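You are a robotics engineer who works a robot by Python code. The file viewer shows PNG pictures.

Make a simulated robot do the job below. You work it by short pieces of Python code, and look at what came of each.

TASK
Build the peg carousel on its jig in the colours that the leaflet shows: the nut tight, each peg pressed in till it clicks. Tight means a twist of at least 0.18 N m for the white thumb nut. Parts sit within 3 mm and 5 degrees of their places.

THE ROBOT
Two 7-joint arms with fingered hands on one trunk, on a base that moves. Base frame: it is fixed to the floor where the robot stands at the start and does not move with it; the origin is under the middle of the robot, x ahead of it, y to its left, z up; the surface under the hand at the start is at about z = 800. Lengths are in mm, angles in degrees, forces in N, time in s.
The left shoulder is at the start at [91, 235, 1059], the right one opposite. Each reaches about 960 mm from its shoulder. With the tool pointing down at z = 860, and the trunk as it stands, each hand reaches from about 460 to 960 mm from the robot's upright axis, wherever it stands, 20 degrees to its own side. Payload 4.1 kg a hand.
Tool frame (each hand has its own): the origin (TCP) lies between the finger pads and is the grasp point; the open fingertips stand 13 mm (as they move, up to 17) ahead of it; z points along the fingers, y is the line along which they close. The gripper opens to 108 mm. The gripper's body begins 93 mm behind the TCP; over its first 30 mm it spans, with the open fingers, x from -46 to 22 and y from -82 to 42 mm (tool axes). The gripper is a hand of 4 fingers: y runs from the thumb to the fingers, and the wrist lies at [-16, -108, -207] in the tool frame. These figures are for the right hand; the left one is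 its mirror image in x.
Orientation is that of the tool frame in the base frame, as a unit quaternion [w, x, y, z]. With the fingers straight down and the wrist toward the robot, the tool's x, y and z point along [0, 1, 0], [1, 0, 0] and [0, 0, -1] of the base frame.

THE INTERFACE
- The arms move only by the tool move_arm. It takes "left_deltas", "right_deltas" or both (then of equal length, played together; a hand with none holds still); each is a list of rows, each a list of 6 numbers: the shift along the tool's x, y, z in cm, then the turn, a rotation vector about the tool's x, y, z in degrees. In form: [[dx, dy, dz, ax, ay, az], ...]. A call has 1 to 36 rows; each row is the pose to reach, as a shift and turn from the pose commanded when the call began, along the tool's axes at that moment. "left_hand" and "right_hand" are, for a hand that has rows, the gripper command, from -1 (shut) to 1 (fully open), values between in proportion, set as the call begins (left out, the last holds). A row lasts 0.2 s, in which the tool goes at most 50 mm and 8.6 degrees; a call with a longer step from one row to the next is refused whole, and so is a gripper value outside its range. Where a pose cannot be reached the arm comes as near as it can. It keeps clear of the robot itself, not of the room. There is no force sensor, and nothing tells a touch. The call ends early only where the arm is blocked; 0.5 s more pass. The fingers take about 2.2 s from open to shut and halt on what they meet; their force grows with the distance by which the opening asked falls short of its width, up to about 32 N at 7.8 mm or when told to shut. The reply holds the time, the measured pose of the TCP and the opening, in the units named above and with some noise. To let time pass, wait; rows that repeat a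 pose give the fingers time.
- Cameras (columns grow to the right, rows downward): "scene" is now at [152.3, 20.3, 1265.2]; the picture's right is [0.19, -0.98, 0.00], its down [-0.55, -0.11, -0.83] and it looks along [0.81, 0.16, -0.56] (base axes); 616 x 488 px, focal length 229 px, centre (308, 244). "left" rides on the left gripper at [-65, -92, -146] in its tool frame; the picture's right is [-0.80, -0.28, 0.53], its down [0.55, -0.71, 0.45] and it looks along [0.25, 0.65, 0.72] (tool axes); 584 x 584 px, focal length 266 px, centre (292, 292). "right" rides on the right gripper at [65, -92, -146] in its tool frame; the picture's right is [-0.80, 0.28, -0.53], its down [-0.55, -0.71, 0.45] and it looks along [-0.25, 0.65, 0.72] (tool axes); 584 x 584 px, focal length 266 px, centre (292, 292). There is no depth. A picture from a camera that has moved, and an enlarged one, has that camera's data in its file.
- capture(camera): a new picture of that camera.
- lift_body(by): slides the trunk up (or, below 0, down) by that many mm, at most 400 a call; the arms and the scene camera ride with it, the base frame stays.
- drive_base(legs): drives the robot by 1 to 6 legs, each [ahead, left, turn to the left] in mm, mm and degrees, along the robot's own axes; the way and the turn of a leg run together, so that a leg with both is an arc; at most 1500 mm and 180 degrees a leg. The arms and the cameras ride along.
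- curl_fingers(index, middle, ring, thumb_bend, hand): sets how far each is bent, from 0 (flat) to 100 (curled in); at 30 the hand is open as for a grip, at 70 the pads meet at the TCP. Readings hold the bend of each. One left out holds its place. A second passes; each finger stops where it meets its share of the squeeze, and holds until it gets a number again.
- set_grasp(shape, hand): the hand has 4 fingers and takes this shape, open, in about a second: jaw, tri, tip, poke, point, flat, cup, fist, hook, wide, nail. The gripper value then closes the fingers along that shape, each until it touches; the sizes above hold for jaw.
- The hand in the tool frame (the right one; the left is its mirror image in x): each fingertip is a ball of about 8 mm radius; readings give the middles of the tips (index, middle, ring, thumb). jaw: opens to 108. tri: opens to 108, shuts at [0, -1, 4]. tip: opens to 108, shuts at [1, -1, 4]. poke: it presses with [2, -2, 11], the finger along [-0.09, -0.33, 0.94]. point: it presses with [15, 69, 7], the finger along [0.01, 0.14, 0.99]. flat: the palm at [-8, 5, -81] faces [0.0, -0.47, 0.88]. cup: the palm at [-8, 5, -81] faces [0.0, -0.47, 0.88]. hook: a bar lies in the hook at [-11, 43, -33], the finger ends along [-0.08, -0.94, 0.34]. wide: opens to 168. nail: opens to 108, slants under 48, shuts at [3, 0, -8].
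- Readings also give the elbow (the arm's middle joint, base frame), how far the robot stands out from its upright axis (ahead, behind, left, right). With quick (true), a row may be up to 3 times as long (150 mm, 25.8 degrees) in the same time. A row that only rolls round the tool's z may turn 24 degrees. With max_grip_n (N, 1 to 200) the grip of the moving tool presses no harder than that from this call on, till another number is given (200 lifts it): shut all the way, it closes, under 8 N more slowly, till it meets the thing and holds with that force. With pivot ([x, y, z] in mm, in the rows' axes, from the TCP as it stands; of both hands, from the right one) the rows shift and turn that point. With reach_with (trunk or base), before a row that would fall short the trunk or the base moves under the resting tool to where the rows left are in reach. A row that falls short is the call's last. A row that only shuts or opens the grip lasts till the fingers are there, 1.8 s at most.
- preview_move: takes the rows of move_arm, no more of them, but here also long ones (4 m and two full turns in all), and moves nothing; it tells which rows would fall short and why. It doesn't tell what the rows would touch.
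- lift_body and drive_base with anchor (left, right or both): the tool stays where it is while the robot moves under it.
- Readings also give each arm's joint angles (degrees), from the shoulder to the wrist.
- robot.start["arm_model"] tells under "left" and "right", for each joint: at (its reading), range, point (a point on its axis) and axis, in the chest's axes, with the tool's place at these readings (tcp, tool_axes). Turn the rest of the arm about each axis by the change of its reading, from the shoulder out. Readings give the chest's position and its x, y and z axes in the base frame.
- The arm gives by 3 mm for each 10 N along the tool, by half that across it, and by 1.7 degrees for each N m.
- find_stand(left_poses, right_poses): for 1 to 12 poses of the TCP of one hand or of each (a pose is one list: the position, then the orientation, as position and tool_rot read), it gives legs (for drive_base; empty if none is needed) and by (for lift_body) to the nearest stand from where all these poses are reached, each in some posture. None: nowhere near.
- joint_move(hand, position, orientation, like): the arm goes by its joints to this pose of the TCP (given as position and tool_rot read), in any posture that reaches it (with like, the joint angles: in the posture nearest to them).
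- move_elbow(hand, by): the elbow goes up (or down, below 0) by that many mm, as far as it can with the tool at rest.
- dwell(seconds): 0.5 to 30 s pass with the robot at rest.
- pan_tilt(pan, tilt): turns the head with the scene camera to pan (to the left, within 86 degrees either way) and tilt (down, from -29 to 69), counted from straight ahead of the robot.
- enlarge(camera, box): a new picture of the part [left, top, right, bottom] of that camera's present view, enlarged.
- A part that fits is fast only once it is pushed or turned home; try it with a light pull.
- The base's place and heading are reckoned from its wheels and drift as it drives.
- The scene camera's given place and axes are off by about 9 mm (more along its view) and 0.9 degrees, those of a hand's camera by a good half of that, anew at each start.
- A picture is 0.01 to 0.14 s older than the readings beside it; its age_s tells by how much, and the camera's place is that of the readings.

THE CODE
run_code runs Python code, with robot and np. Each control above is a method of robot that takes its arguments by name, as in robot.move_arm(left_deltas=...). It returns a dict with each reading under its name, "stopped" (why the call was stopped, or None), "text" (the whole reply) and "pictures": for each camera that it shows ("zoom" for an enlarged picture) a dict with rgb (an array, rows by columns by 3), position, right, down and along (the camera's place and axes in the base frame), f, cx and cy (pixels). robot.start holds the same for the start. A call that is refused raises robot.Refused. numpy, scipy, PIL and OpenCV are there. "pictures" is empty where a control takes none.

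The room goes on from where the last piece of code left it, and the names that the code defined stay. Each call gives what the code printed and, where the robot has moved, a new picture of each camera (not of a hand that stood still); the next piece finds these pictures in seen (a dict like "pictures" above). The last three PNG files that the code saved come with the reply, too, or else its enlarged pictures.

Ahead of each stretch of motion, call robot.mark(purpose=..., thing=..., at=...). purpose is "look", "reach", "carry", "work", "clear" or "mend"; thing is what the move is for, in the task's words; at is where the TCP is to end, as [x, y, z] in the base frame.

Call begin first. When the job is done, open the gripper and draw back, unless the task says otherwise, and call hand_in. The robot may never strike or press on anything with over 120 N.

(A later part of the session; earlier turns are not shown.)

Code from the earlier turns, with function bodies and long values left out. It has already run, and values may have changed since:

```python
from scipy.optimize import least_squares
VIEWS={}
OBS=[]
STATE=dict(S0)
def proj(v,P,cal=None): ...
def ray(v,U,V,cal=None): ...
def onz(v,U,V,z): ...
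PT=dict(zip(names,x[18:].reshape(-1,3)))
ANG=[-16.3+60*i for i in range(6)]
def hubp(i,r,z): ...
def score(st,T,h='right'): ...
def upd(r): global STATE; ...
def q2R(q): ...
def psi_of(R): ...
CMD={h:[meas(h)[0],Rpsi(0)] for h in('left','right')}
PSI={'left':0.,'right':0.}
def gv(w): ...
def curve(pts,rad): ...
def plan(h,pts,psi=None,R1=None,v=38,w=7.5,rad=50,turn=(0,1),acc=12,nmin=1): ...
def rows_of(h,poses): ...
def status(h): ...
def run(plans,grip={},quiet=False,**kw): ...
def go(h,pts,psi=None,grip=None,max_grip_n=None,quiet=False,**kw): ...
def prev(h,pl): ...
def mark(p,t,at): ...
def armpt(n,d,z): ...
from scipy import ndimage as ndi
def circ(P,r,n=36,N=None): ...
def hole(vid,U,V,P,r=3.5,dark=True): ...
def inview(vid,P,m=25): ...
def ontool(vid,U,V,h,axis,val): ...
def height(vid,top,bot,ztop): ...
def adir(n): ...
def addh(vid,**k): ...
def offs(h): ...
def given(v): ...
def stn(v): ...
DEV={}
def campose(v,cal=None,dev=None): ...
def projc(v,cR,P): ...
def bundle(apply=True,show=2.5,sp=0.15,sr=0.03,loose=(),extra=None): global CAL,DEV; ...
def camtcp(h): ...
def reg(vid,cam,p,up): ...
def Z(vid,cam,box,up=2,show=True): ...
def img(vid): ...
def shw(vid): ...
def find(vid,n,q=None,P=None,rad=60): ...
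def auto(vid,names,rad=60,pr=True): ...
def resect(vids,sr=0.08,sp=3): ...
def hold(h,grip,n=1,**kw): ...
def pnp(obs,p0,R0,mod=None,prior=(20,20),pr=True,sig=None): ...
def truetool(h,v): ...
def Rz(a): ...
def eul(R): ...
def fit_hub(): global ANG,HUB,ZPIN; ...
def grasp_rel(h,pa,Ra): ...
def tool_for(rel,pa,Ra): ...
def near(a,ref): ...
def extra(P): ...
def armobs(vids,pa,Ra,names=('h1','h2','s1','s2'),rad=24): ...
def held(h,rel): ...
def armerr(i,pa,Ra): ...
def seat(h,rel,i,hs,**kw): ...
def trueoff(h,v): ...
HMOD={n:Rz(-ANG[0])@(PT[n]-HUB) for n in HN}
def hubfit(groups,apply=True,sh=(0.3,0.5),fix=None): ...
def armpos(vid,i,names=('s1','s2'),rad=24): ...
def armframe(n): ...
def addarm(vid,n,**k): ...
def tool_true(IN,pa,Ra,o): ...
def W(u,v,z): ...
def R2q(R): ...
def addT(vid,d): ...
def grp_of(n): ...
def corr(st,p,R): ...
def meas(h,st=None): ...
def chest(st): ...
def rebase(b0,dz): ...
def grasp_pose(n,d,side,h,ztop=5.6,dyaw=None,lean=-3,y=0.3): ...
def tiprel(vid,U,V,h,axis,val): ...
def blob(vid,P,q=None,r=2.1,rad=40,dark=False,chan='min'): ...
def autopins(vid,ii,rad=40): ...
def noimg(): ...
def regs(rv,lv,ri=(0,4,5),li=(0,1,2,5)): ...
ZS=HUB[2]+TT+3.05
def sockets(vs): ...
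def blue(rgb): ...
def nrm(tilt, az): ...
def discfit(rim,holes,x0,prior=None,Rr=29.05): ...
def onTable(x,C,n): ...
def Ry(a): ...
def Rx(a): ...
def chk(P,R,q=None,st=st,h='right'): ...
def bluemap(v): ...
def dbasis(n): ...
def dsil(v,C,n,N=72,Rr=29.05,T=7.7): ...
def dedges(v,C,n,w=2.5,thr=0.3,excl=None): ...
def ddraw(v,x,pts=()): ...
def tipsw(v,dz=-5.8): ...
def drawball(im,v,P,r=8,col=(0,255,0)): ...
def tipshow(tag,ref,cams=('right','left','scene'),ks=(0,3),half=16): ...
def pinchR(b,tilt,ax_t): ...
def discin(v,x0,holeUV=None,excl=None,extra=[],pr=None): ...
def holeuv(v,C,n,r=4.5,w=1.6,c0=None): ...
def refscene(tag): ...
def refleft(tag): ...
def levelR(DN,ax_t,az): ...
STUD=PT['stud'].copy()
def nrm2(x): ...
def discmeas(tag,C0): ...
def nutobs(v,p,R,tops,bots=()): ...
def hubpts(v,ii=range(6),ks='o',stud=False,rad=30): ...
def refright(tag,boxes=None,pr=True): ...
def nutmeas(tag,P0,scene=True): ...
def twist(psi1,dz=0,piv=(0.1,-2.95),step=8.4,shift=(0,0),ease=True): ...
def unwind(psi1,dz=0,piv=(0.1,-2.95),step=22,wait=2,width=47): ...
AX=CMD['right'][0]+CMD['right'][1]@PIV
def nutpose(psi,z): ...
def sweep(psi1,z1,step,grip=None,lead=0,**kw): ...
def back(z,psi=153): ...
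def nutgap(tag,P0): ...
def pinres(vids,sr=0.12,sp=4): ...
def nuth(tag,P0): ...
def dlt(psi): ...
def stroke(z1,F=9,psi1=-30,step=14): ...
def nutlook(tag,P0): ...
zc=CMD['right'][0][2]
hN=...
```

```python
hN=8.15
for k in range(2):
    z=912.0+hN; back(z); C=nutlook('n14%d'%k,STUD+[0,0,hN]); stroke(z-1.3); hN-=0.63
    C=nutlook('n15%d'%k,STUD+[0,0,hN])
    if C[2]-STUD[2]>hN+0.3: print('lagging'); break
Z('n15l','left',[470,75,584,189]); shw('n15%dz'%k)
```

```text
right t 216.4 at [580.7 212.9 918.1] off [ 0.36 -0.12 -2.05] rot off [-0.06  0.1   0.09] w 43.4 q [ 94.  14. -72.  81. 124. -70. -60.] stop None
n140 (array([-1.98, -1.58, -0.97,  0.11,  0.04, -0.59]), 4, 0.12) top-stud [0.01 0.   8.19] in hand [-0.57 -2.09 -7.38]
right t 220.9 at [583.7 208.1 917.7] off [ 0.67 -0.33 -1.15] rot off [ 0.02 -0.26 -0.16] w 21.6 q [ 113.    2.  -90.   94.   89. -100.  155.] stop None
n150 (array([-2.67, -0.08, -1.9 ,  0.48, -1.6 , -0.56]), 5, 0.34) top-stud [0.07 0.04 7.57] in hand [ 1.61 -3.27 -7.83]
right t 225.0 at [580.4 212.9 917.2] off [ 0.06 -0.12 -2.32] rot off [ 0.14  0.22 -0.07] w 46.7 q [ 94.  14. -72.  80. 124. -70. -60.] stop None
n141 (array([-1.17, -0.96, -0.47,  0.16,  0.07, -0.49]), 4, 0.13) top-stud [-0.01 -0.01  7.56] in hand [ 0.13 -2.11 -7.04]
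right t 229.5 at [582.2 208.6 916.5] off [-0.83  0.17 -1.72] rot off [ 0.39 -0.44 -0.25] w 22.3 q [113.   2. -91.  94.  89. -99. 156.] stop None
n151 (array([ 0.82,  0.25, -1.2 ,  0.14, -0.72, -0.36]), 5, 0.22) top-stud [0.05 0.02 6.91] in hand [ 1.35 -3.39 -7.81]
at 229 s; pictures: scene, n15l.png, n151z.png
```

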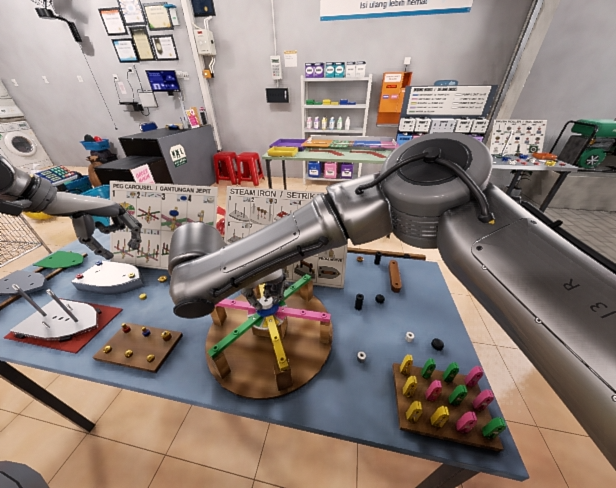

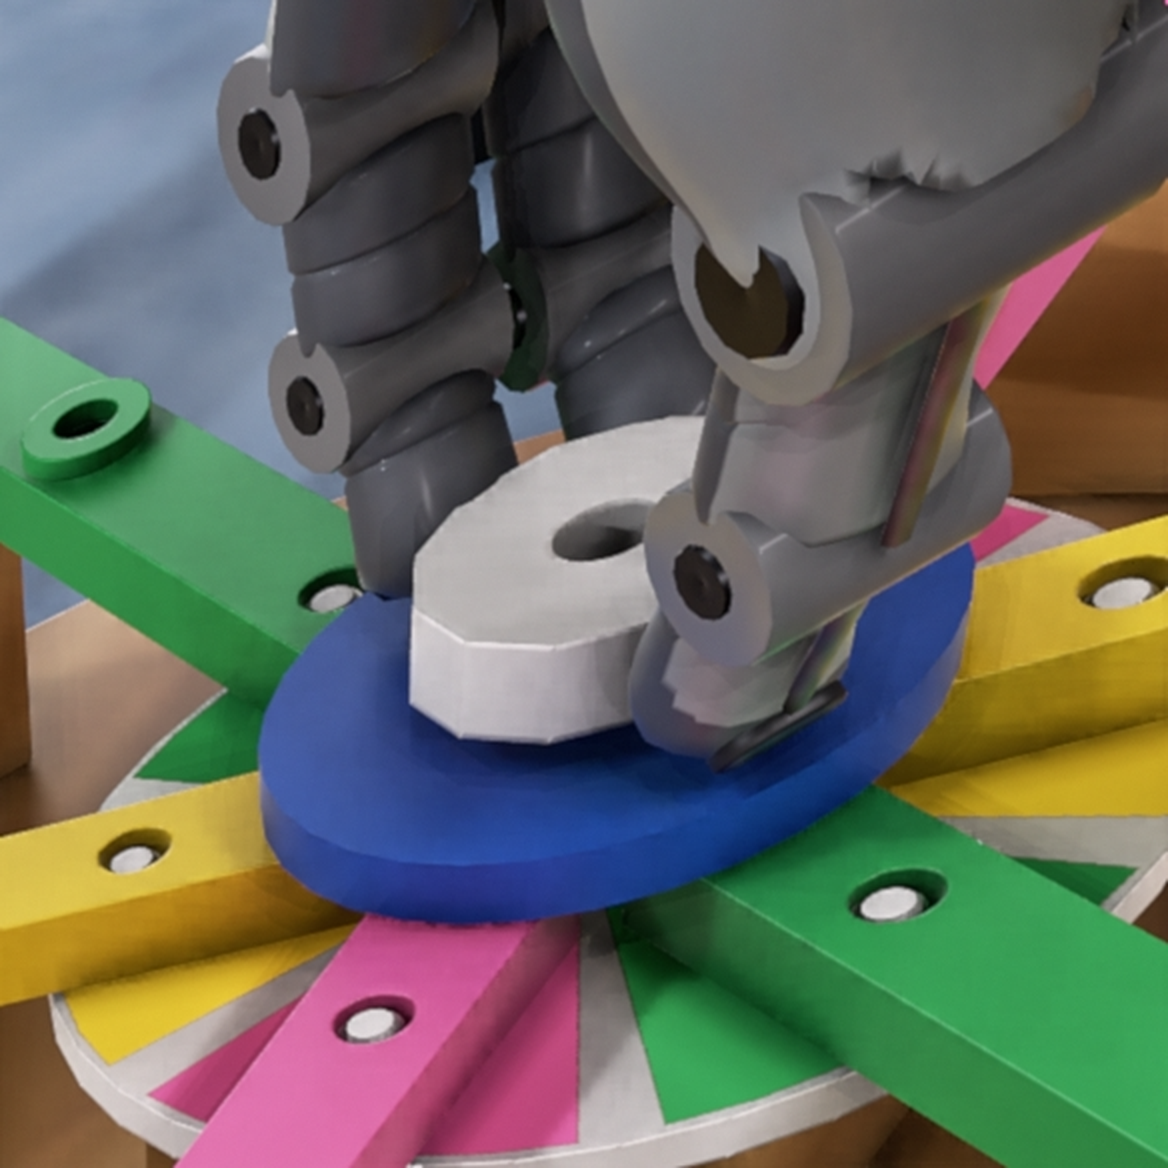

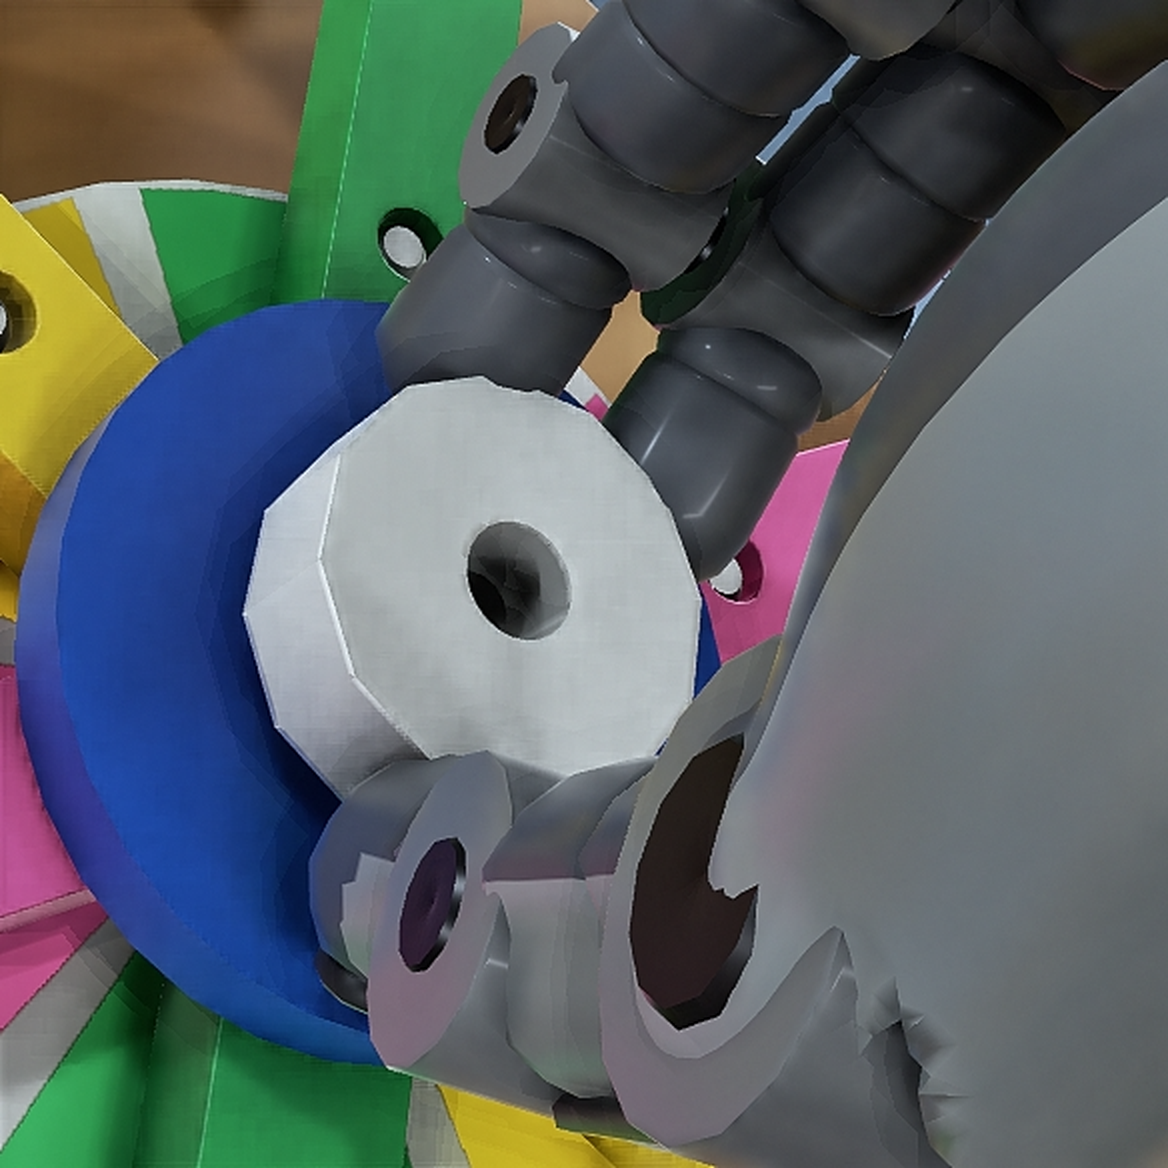

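```python
def nutang(tag,C):
    v=tag+'z'; g=VIEWS[v]['rgb'].astype(np.float32).min(2); g=ndi.gaussian_filter(g,0.6); up=2; best=[]
    ths=np.arange(0,30,0.25); s=np.linspace(-0.9,0.9,9)
    for th in ths:
        tot=0
        for dz in (0,-12.1):
            A=np.radians(th+15+30*np.arange(12)); N=np.c_[np.cos(A),np.sin(A),0*A]; T=np.c_[-np.sin(A),np.cos(A),0*A]
            P=C+[0,0,dz]+15.42*N[:,None]+4.1*s[None,:,None]*T[:,None]
            def sm(o):
                q=proj(v,P+o*N[:,None]); return ndi.map_coordinates(g,[q[...,1]/up-.5,q[...,0]/up-.5],order=1)
            tot+=np.clip(sm(-0.13)-sm(0.13),0,60).sum()
        best.append(tot)
    th=ths[int(np.argmax(best))]; p,R=truetool('right',v); ps=psi_of(R); p2,R2=meas('right',VIEWS[v]['st'])
    print(tag,'corner angle to hub %.2f; hand to hub %.2f; corner-hand %.2f; hand read - cmd %.2f'%(th,ps,(th-ps)%30,(psi_of(R2)-psi_of(VIEWS[v]['cmd']['right'][1])+180)%360-180)); return th
for t,h_ in (('n6',11.04),('n11',9.36),('n120',9.41),('n130',8.83),('n141',7.56),('n151',6.91)): nutang(t,STUD+[0,0,h_])
def dlt(psi): return np.array([np.interp(psi,[-30,105,153,183],[-1.5,0.0,1.3,2.0]),np.interp(psi,[-30,105,153,183],[0.3,0.4,1.9,1.6]),0])
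hN=6.91; z=912.0+hN; back(z); C=nutlook('n16',STUD+[0,0,hN]); nutang('n16',C); stroke(z-1.3); hN-=0.63
C=nutlook('n17',STUD+[0,0,hN]); nutang('n17',C); shw('n17z'); Z('n17l','left',[470,75,584,189])
```

```text
n6 corner angle to hub 5.75; hand to hub 104.79; corner-hand 20.96; hand read - cmd -0.05
n11 corner angle to hub 25.25; hand to hub -29.45; corner-hand 24.70; hand read - cmd 0.16
n120 corner angle to hub 24.25; hand to hub 153.51; corner-hand 20.74; hand read - cmd 0.03
n130 corner angle to hub 23.75; hand to hub -30.56; corner-hand 24.31; hand read - cmd 0.00
n141 corner angle to hub 24.00; hand to hub 152.44; corner-hand 21.56; hand read - cmd -0.07
n151 corner angle to hub 24.25; hand to hub -30.62; corner-hand 24.87; hand read - cmd -0.25
right t 233.5 at [580.2 213.9 917.3] off [ 0.36  0.58 -1.61] rot off [0.1  0.06 0.03] w 45.4 q [ 94.  14. -72.  80. 124. -70. -61.] stop None
n16 (array([-1.2 , -1.6 , -1.26,  0.15,  0.19, -0.45]), 4, 0.14) top-stud [0.   0.   6.94] in hand [ 0.1  -2.81 -7.02]
n16 corner angle to hub 24.00; hand to hub 152.58; corner-hand 21.42; hand read - cmd 0.03
right t 238.2 at [582.1 208.5 915.1] off [-0.03 -0.23 -2.51] rot off [-0.04 -0.16  0.  ] w 22.3 q [113.   2. -90.  94.  90. -99. 155.] stop None
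n17 (array([ 3.36,  0.59, -0.24,  0.06,  0.02, -0.62]), 4, 0.13) top-stud [0.01 0.   6.31] in hand [ 1.29 -3.66 -8.12]
n17 corner angle to hub 27.75; hand to hub -30.62; corner-hand 28.37; hand read - cmd 0.00
at 238 s; pictures: scene, n17z.png, n17l.png
```

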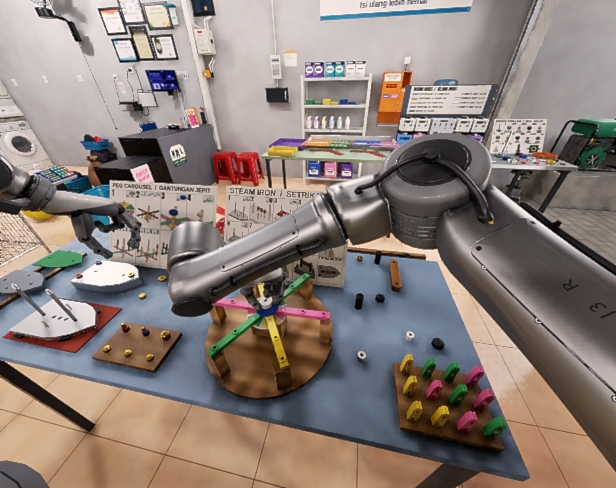

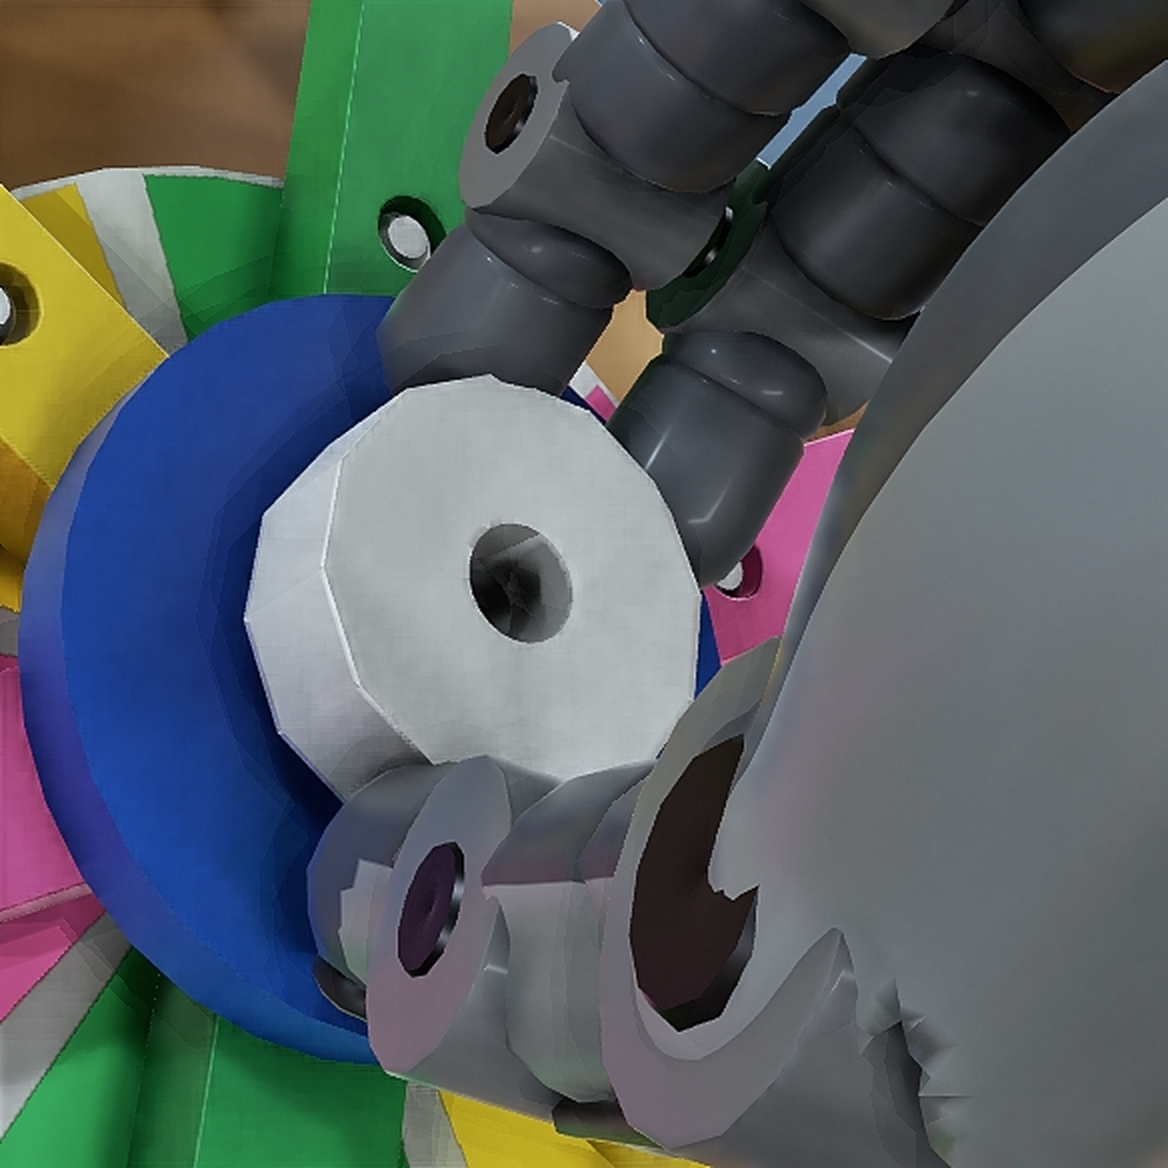

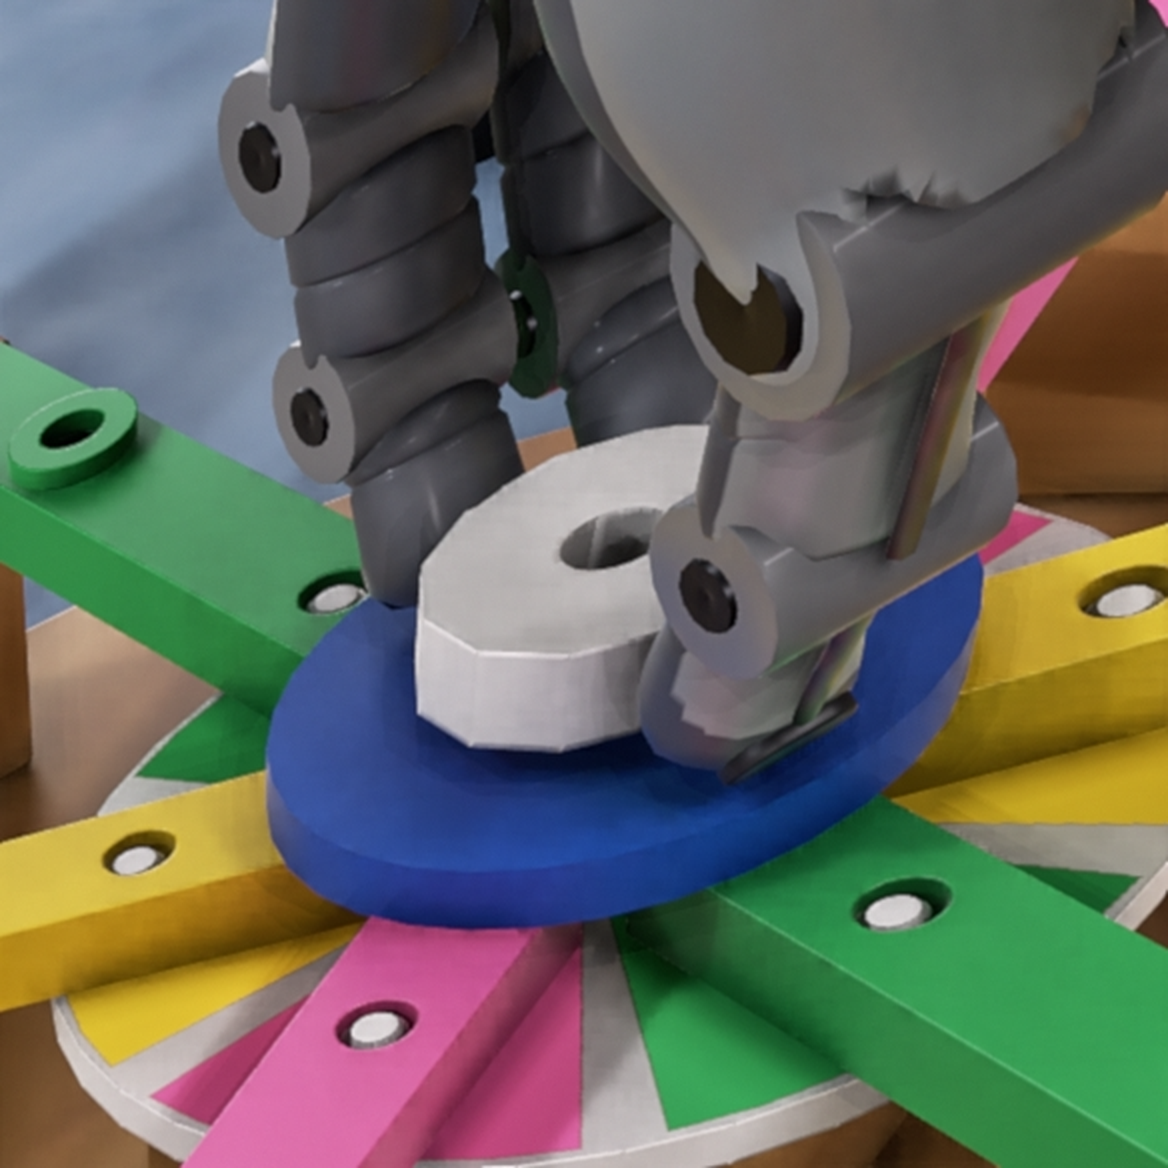

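```python
def armcheck(tag,right=True,scene=True,left=True,store=True):
    G=[]
    if right:
        vs=[]
        for j,bx in enumerate([[x0,y0,x0+234,y0+234] for x0,y0 in((0,170),(150,170),(0,350),(175,350),(350,350),(160,250))]):
            v=tag+'R%d'%j; Z(v,'right',bx,show=False); hubpts(v,rad=30); vs.append(v)
        print('right',pinres(vs)); G+=vs
    if left:
        Z(tag+'L0','left',[470,75,584,189],show=False); hubpts(tag+'L0',rad=30); Z(tag+'L1','left',[380,60,584,264],show=False); print('left',pinres([tag+'L0'],sr=0.05)); G+=[tag+'L1']
    if scene:
        Z(tag+'S0','scene',[228,270,308,334],show=False); hubpts(tag+'S0',rad=24); Z(tag+'S1','scene',[200,250,340,362],show=False)
        if sum(o[0]==tag+'S0' for o in OBS)>=2: print('scene',pinres([tag+'S0'],sr=0.05)); G+=[tag+'S1']
    for i in range(6):
        row=[]
        for k,r in(('i',90),('o',140)):
            n='S%d%s'%(i,k); P0=hubp(i,r,ZS); ob=[]
            for v in G:
                if inview(v,PT[n]):
                    c,rr,e=find(v,n,P=PT[n],rad=int(min(60,VIEWS[v]['f']*5/np.linalg.norm(PT[n]-VIEWS[v]['pos'])/2)*2))
                    if e<0.035 and 3.1<rr<3.7: ob.append((v,*c))
            if ob:
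                Q=[onz(*o,ZS) for o in ob]; row.append((k,[(o[0][len(tag):],(Rz(-ANG[i])@(q-P0))[:2].round(1).tolist()) for o,q in zip(ob,Q)]))
                if store: PT[n]=np.median(Q,0)
        print(i,row)
    noimg()
armcheck('a1')
```

```text
right (array([ 3.42,  0.64, -0.33,  0.03,  0.02, -0.63]), 4, 0.13)
left (array([ 2.71,  0.43, -1.47,  0.11, -0.04, -0.48]), 5, 0.47)
scene (array([-1.56,  3.79, -0.67,  0.01,  0.01, -0.56]), 3, 0.12)
0 [('i', [('R1', [0.1, 0.6]), ('R5', [0.0, 0.6]), ('S1', [0.0, 0.4])]), ('o', [('R1', [0.0, 1.4]), ('L1', [-0.1, 1.3]), ('S1', [-0.1, 1.0])])]
1 [('i', [('R0', [-0.4, -0.2]), ('R1', [-0.4, -0.2]), ('R5', [-0.4, -0.2]), ('L1', [-0.5, -0.1])]), ('o', [('R0', [-0.3, -0.0]), ('L1', [-0.6, 0.3])])]
2 [('i', [('R2', [0.3, 0.3]), ('L1', [0.3, 0.2]), ('S1', [0.1, 0.2])]), ('o', [('L1', [0.3, 0.2])])]
3 [('i', [('R3', [0.3, 0.1]), ('S1', [0.3, 0.1])]), ('o', [('S1', [0.3, -0.1])])]
4 [('i', [('R3', [-0.3, 2.4]), ('R4', [-0.3, 2.4]), ('R5', [-0.3, 2.4]), ('S1', [-0.2, 2.5])]), ('o', [('R4', [-0.8, 4.5]), ('S1', [-0.2, 4.7])])]
5 [('i', [('S1', [0.4, 1.8])]), ('o', [('S1', [0.3, 3.1])])]
at 238 s; pictures: none.png
```

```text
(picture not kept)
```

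```python
hN=6.3; z=911.9+hN; back(z,126.8); C=nutlook('n18',STUD+[0,0,hN]); nutang('n18',C)
def yawtrue(tag):
    """the hand's yaw against the fixed room: by the leaflets and the jig, between two pictures"""
    p=robot.capture(camera='right')['pictures']['right']; reg(tag+'F','right',p,1)
yawtrue('n18'); shw('n18z')
```

```text
right t 242.1 at [579.4 214.8 916.6] off [-0.63  1.31 -1.6 ] rot off [-0.04  0.47 -0.08] w 45.3 q [ 98.  22. -81.  95. 115. -48. -29.] stop None
n18 (array([-2.03, -0.53, -1.01,  0.17, -0.14, -0.39]), 5, 0.39) top-stud [-0.03 -0.    6.26] in hand [-0.79 -4.34 -6.9 ]
n18 corner angle to hub 27.00; hand to hub 126.33; corner-hand 20.67; hand read - cmd -0.08
at 242 s; pictures: scene, right, n18z.png
```

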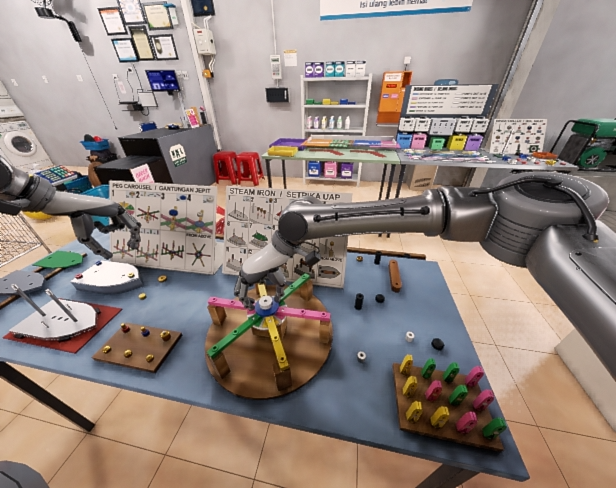

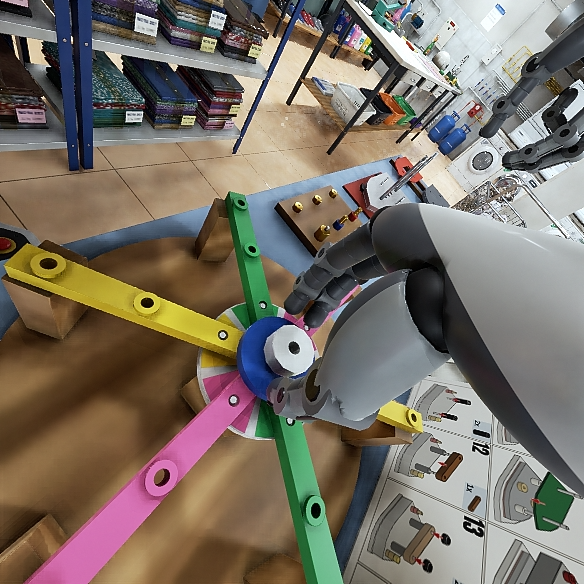

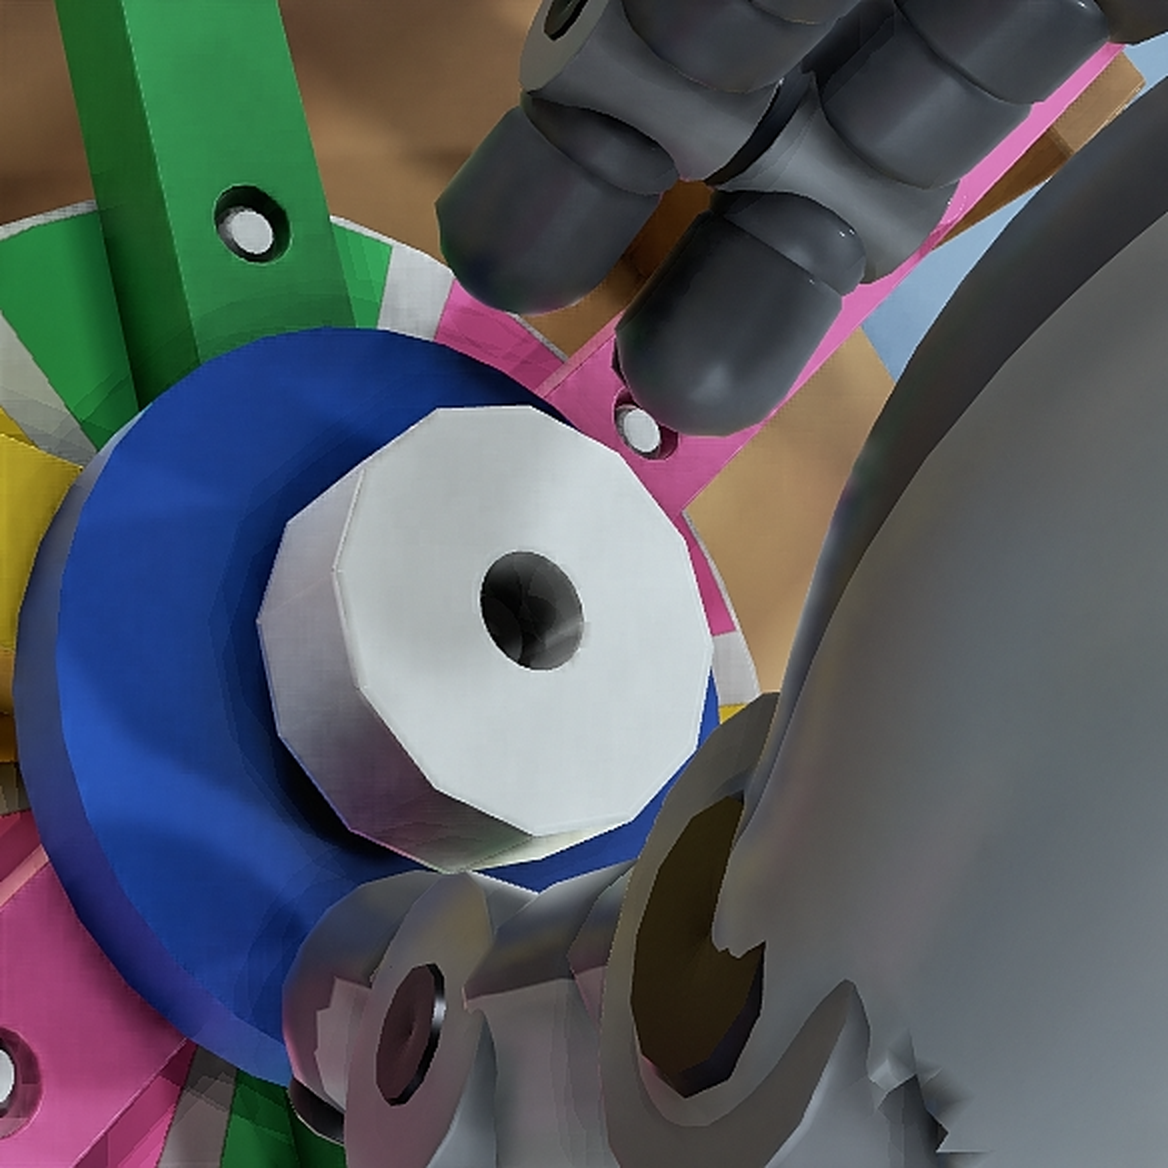

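```python
mark('work','white thumb nut',CMD['right'][0])
go('right',[CMD['right'][0]+[1.2,-0.4,0]],PSI['right'],grip=-1,max_grip_n=16,nmin=4)
print(STATE['right_fingertips'])
C=nutlook('n19',STUD+[0,0,6.26]); nutang('n19',C); yawtrue('n19')
run({'right':twist(96.8,-0.7,step=6)}); print(STATE['right_fingertips'])
C=nutlook('n20',STUD+[0,0,6.2]); nutang('n20',C); yawtrue('n20'); shw('n19z'); shw('n20z'); Z('n20l','left',[470,75,584,189])
```

```text
right t 244.2 at [582.6 213.8 916. ] off [ 1.37  0.71 -2.2 ] rot off [ 0.14 -0.07 -0.08] w 24.3 q [ 98.  22. -81.  95. 115. -47. -29.] stop None
[[10.0, 18.5, 3.9], [-9.1, 16.0, 3.9], [-27.1, -6.5, -65.7], [-0.9, -23.7, 3.2]]
n19 (array([-3.3 ,  0.8 , -0.76, -0.08, -0.01, -0.57]), 4, 0.11) top-stud [0.02 0.   6.31] in hand [ 0.52 -3.   -7.77]
n19 corner angle to hub 27.50; hand to hub 126.15; corner-hand 21.35; hand read - cmd -0.08
right t 245.9 at [583.1 213.8 915. ] off [ 0.43  0.19 -2.5 ] rot off [-0.23 -0.01  0.08] w 23.3 q [ 111.   25. -102.  108.   83.  -23.   31.] stop None
[[10.2, 16.7, 4.0], [-9.6, 15.1, 2.8], [-27.0, -4.6, -70.6], [-1.1, -22.1, 2.2]]
n20 (array([-1.78,  1.49, -0.72,  0.04, -0.06, -0.48]), 4, 0.12) top-stud [ 0.01 -0.01  6.21] in hand [ 0.86 -3.2  -8.33]
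n20 corner angle to hub 29.50; hand to hub 96.40; corner-hand 23.10; hand read - cmd 0.08
at 246 s; pictures: scene, right, n19z.png, n20z.png, n20l.png
```

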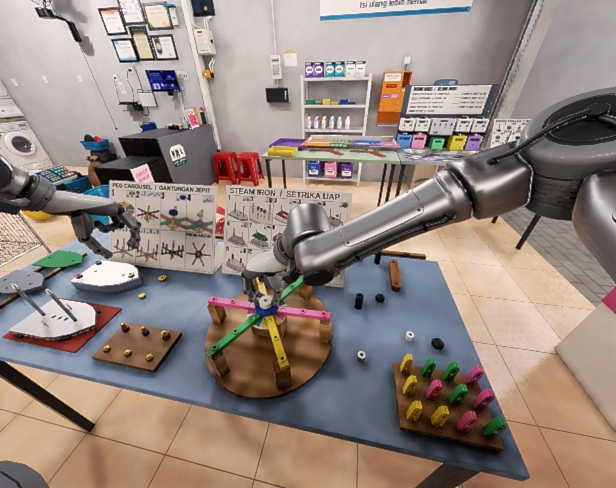

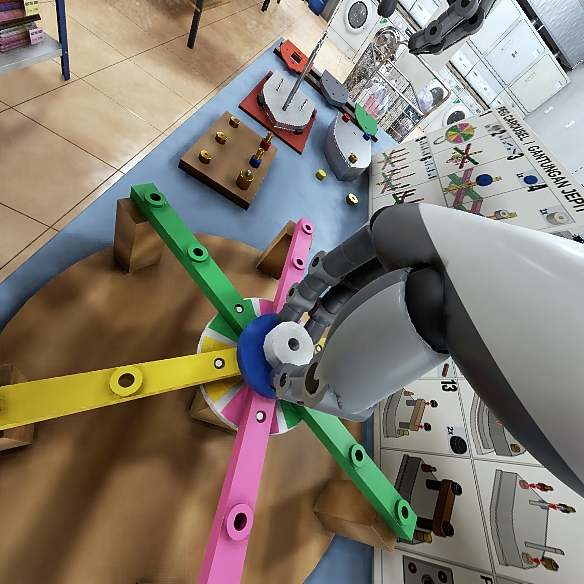

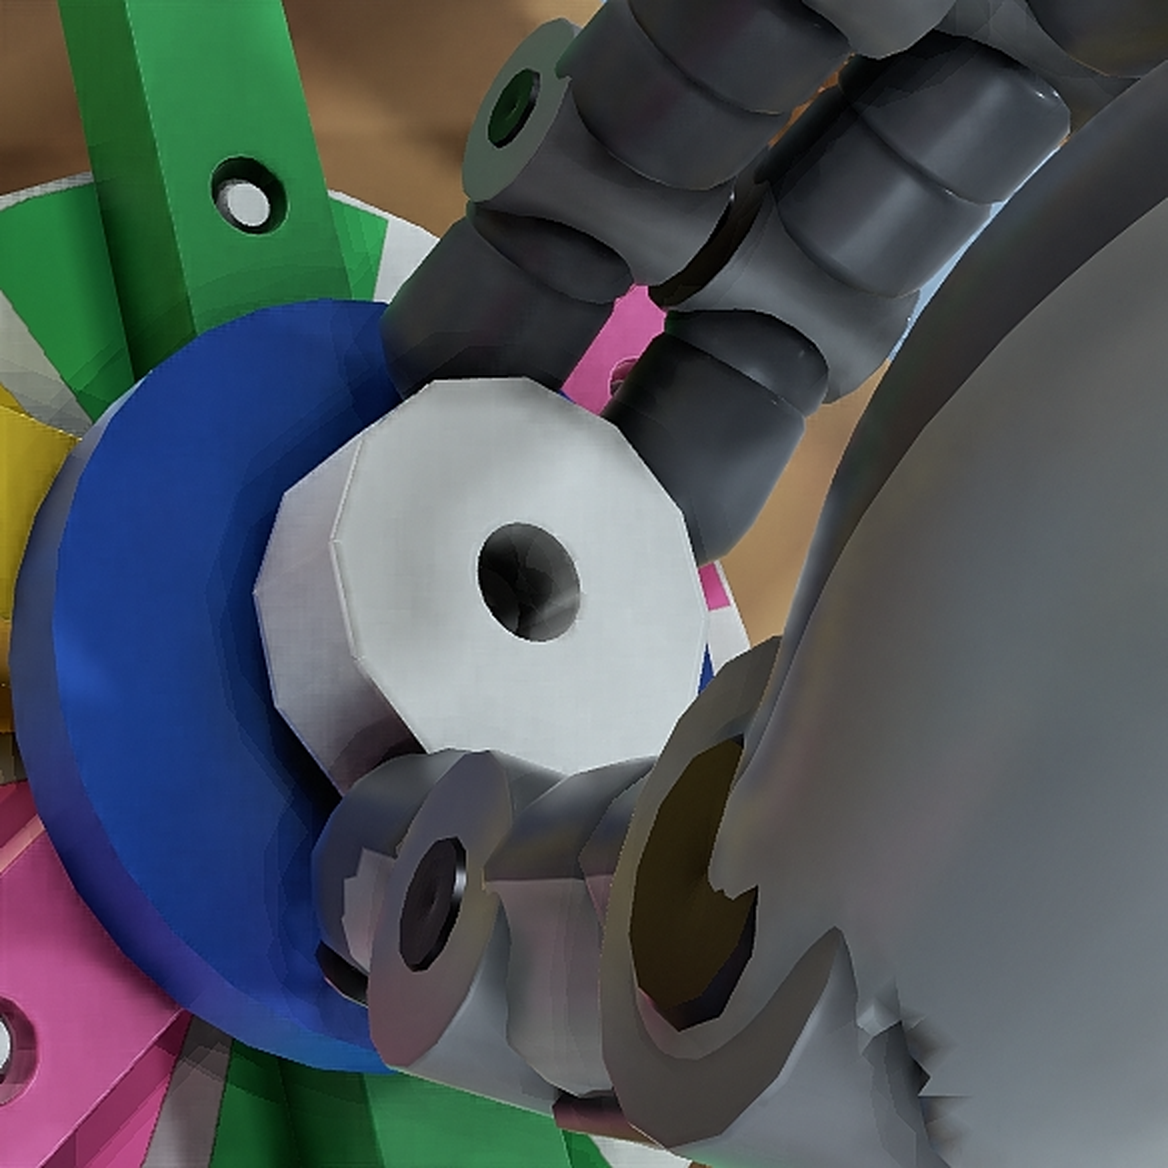

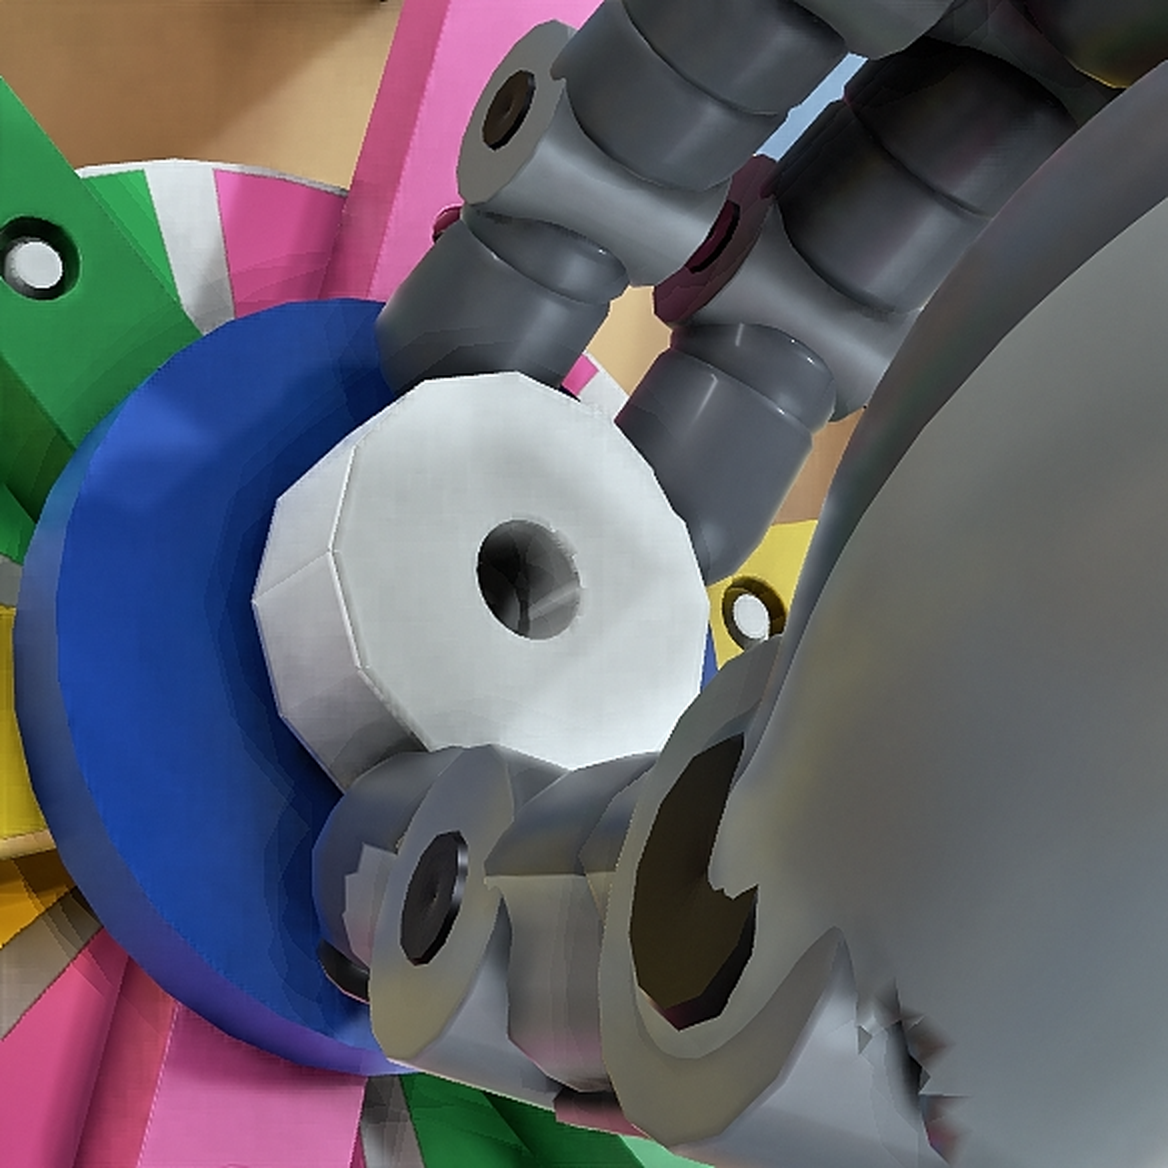

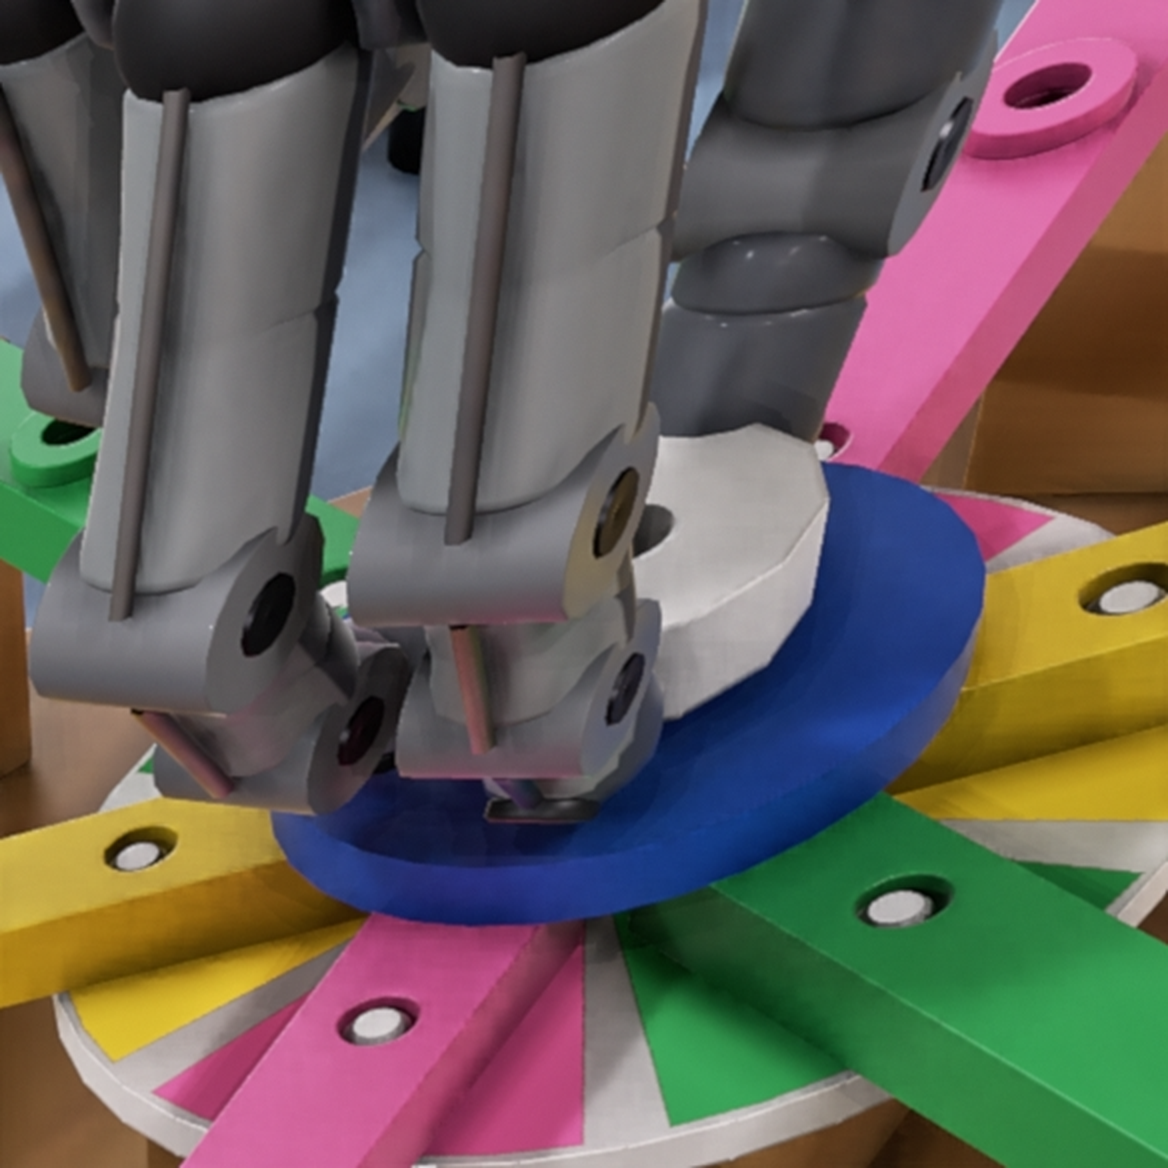

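```python
run({'right':twist(66.8,-0.1,step=6)}); print(STATE['right_fingertips'])
C=nutlook('n21',STUD+[0,0,6.1]); nutang('n21',C); yawtrue('n21'); shw('n21z'); Z('n21l','left',[470,75,584,189])
```

```text
right t 247.6 at [584.8 213.1 916.3] off [ 0.63 -0.24 -1.1 ] rot off [ 0.05  0.22 -0.12] w 23.4 q [106.  24. -98. 114.  54. -46.  79.] stop None
[[10.2, 16.7, 4.0], [-9.6, 15.1, 2.8], [-27.0, -4.6, -70.6], [-0.6, -22.9, 3.7]]
n21 (array([-1.05,  1.46, -2.11,  0.08, -0.16, -0.28]), 4, 0.13) top-stud [ 0.02 -0.03  6.15] in hand [ 1.4  -3.46 -8.15]
n21 corner angle to hub 1.75; hand to hub 66.40; corner-hand 25.35; hand read - cmd -0.12
at 248 s; pictures: scene, right, n21z.png, n21l.png
```

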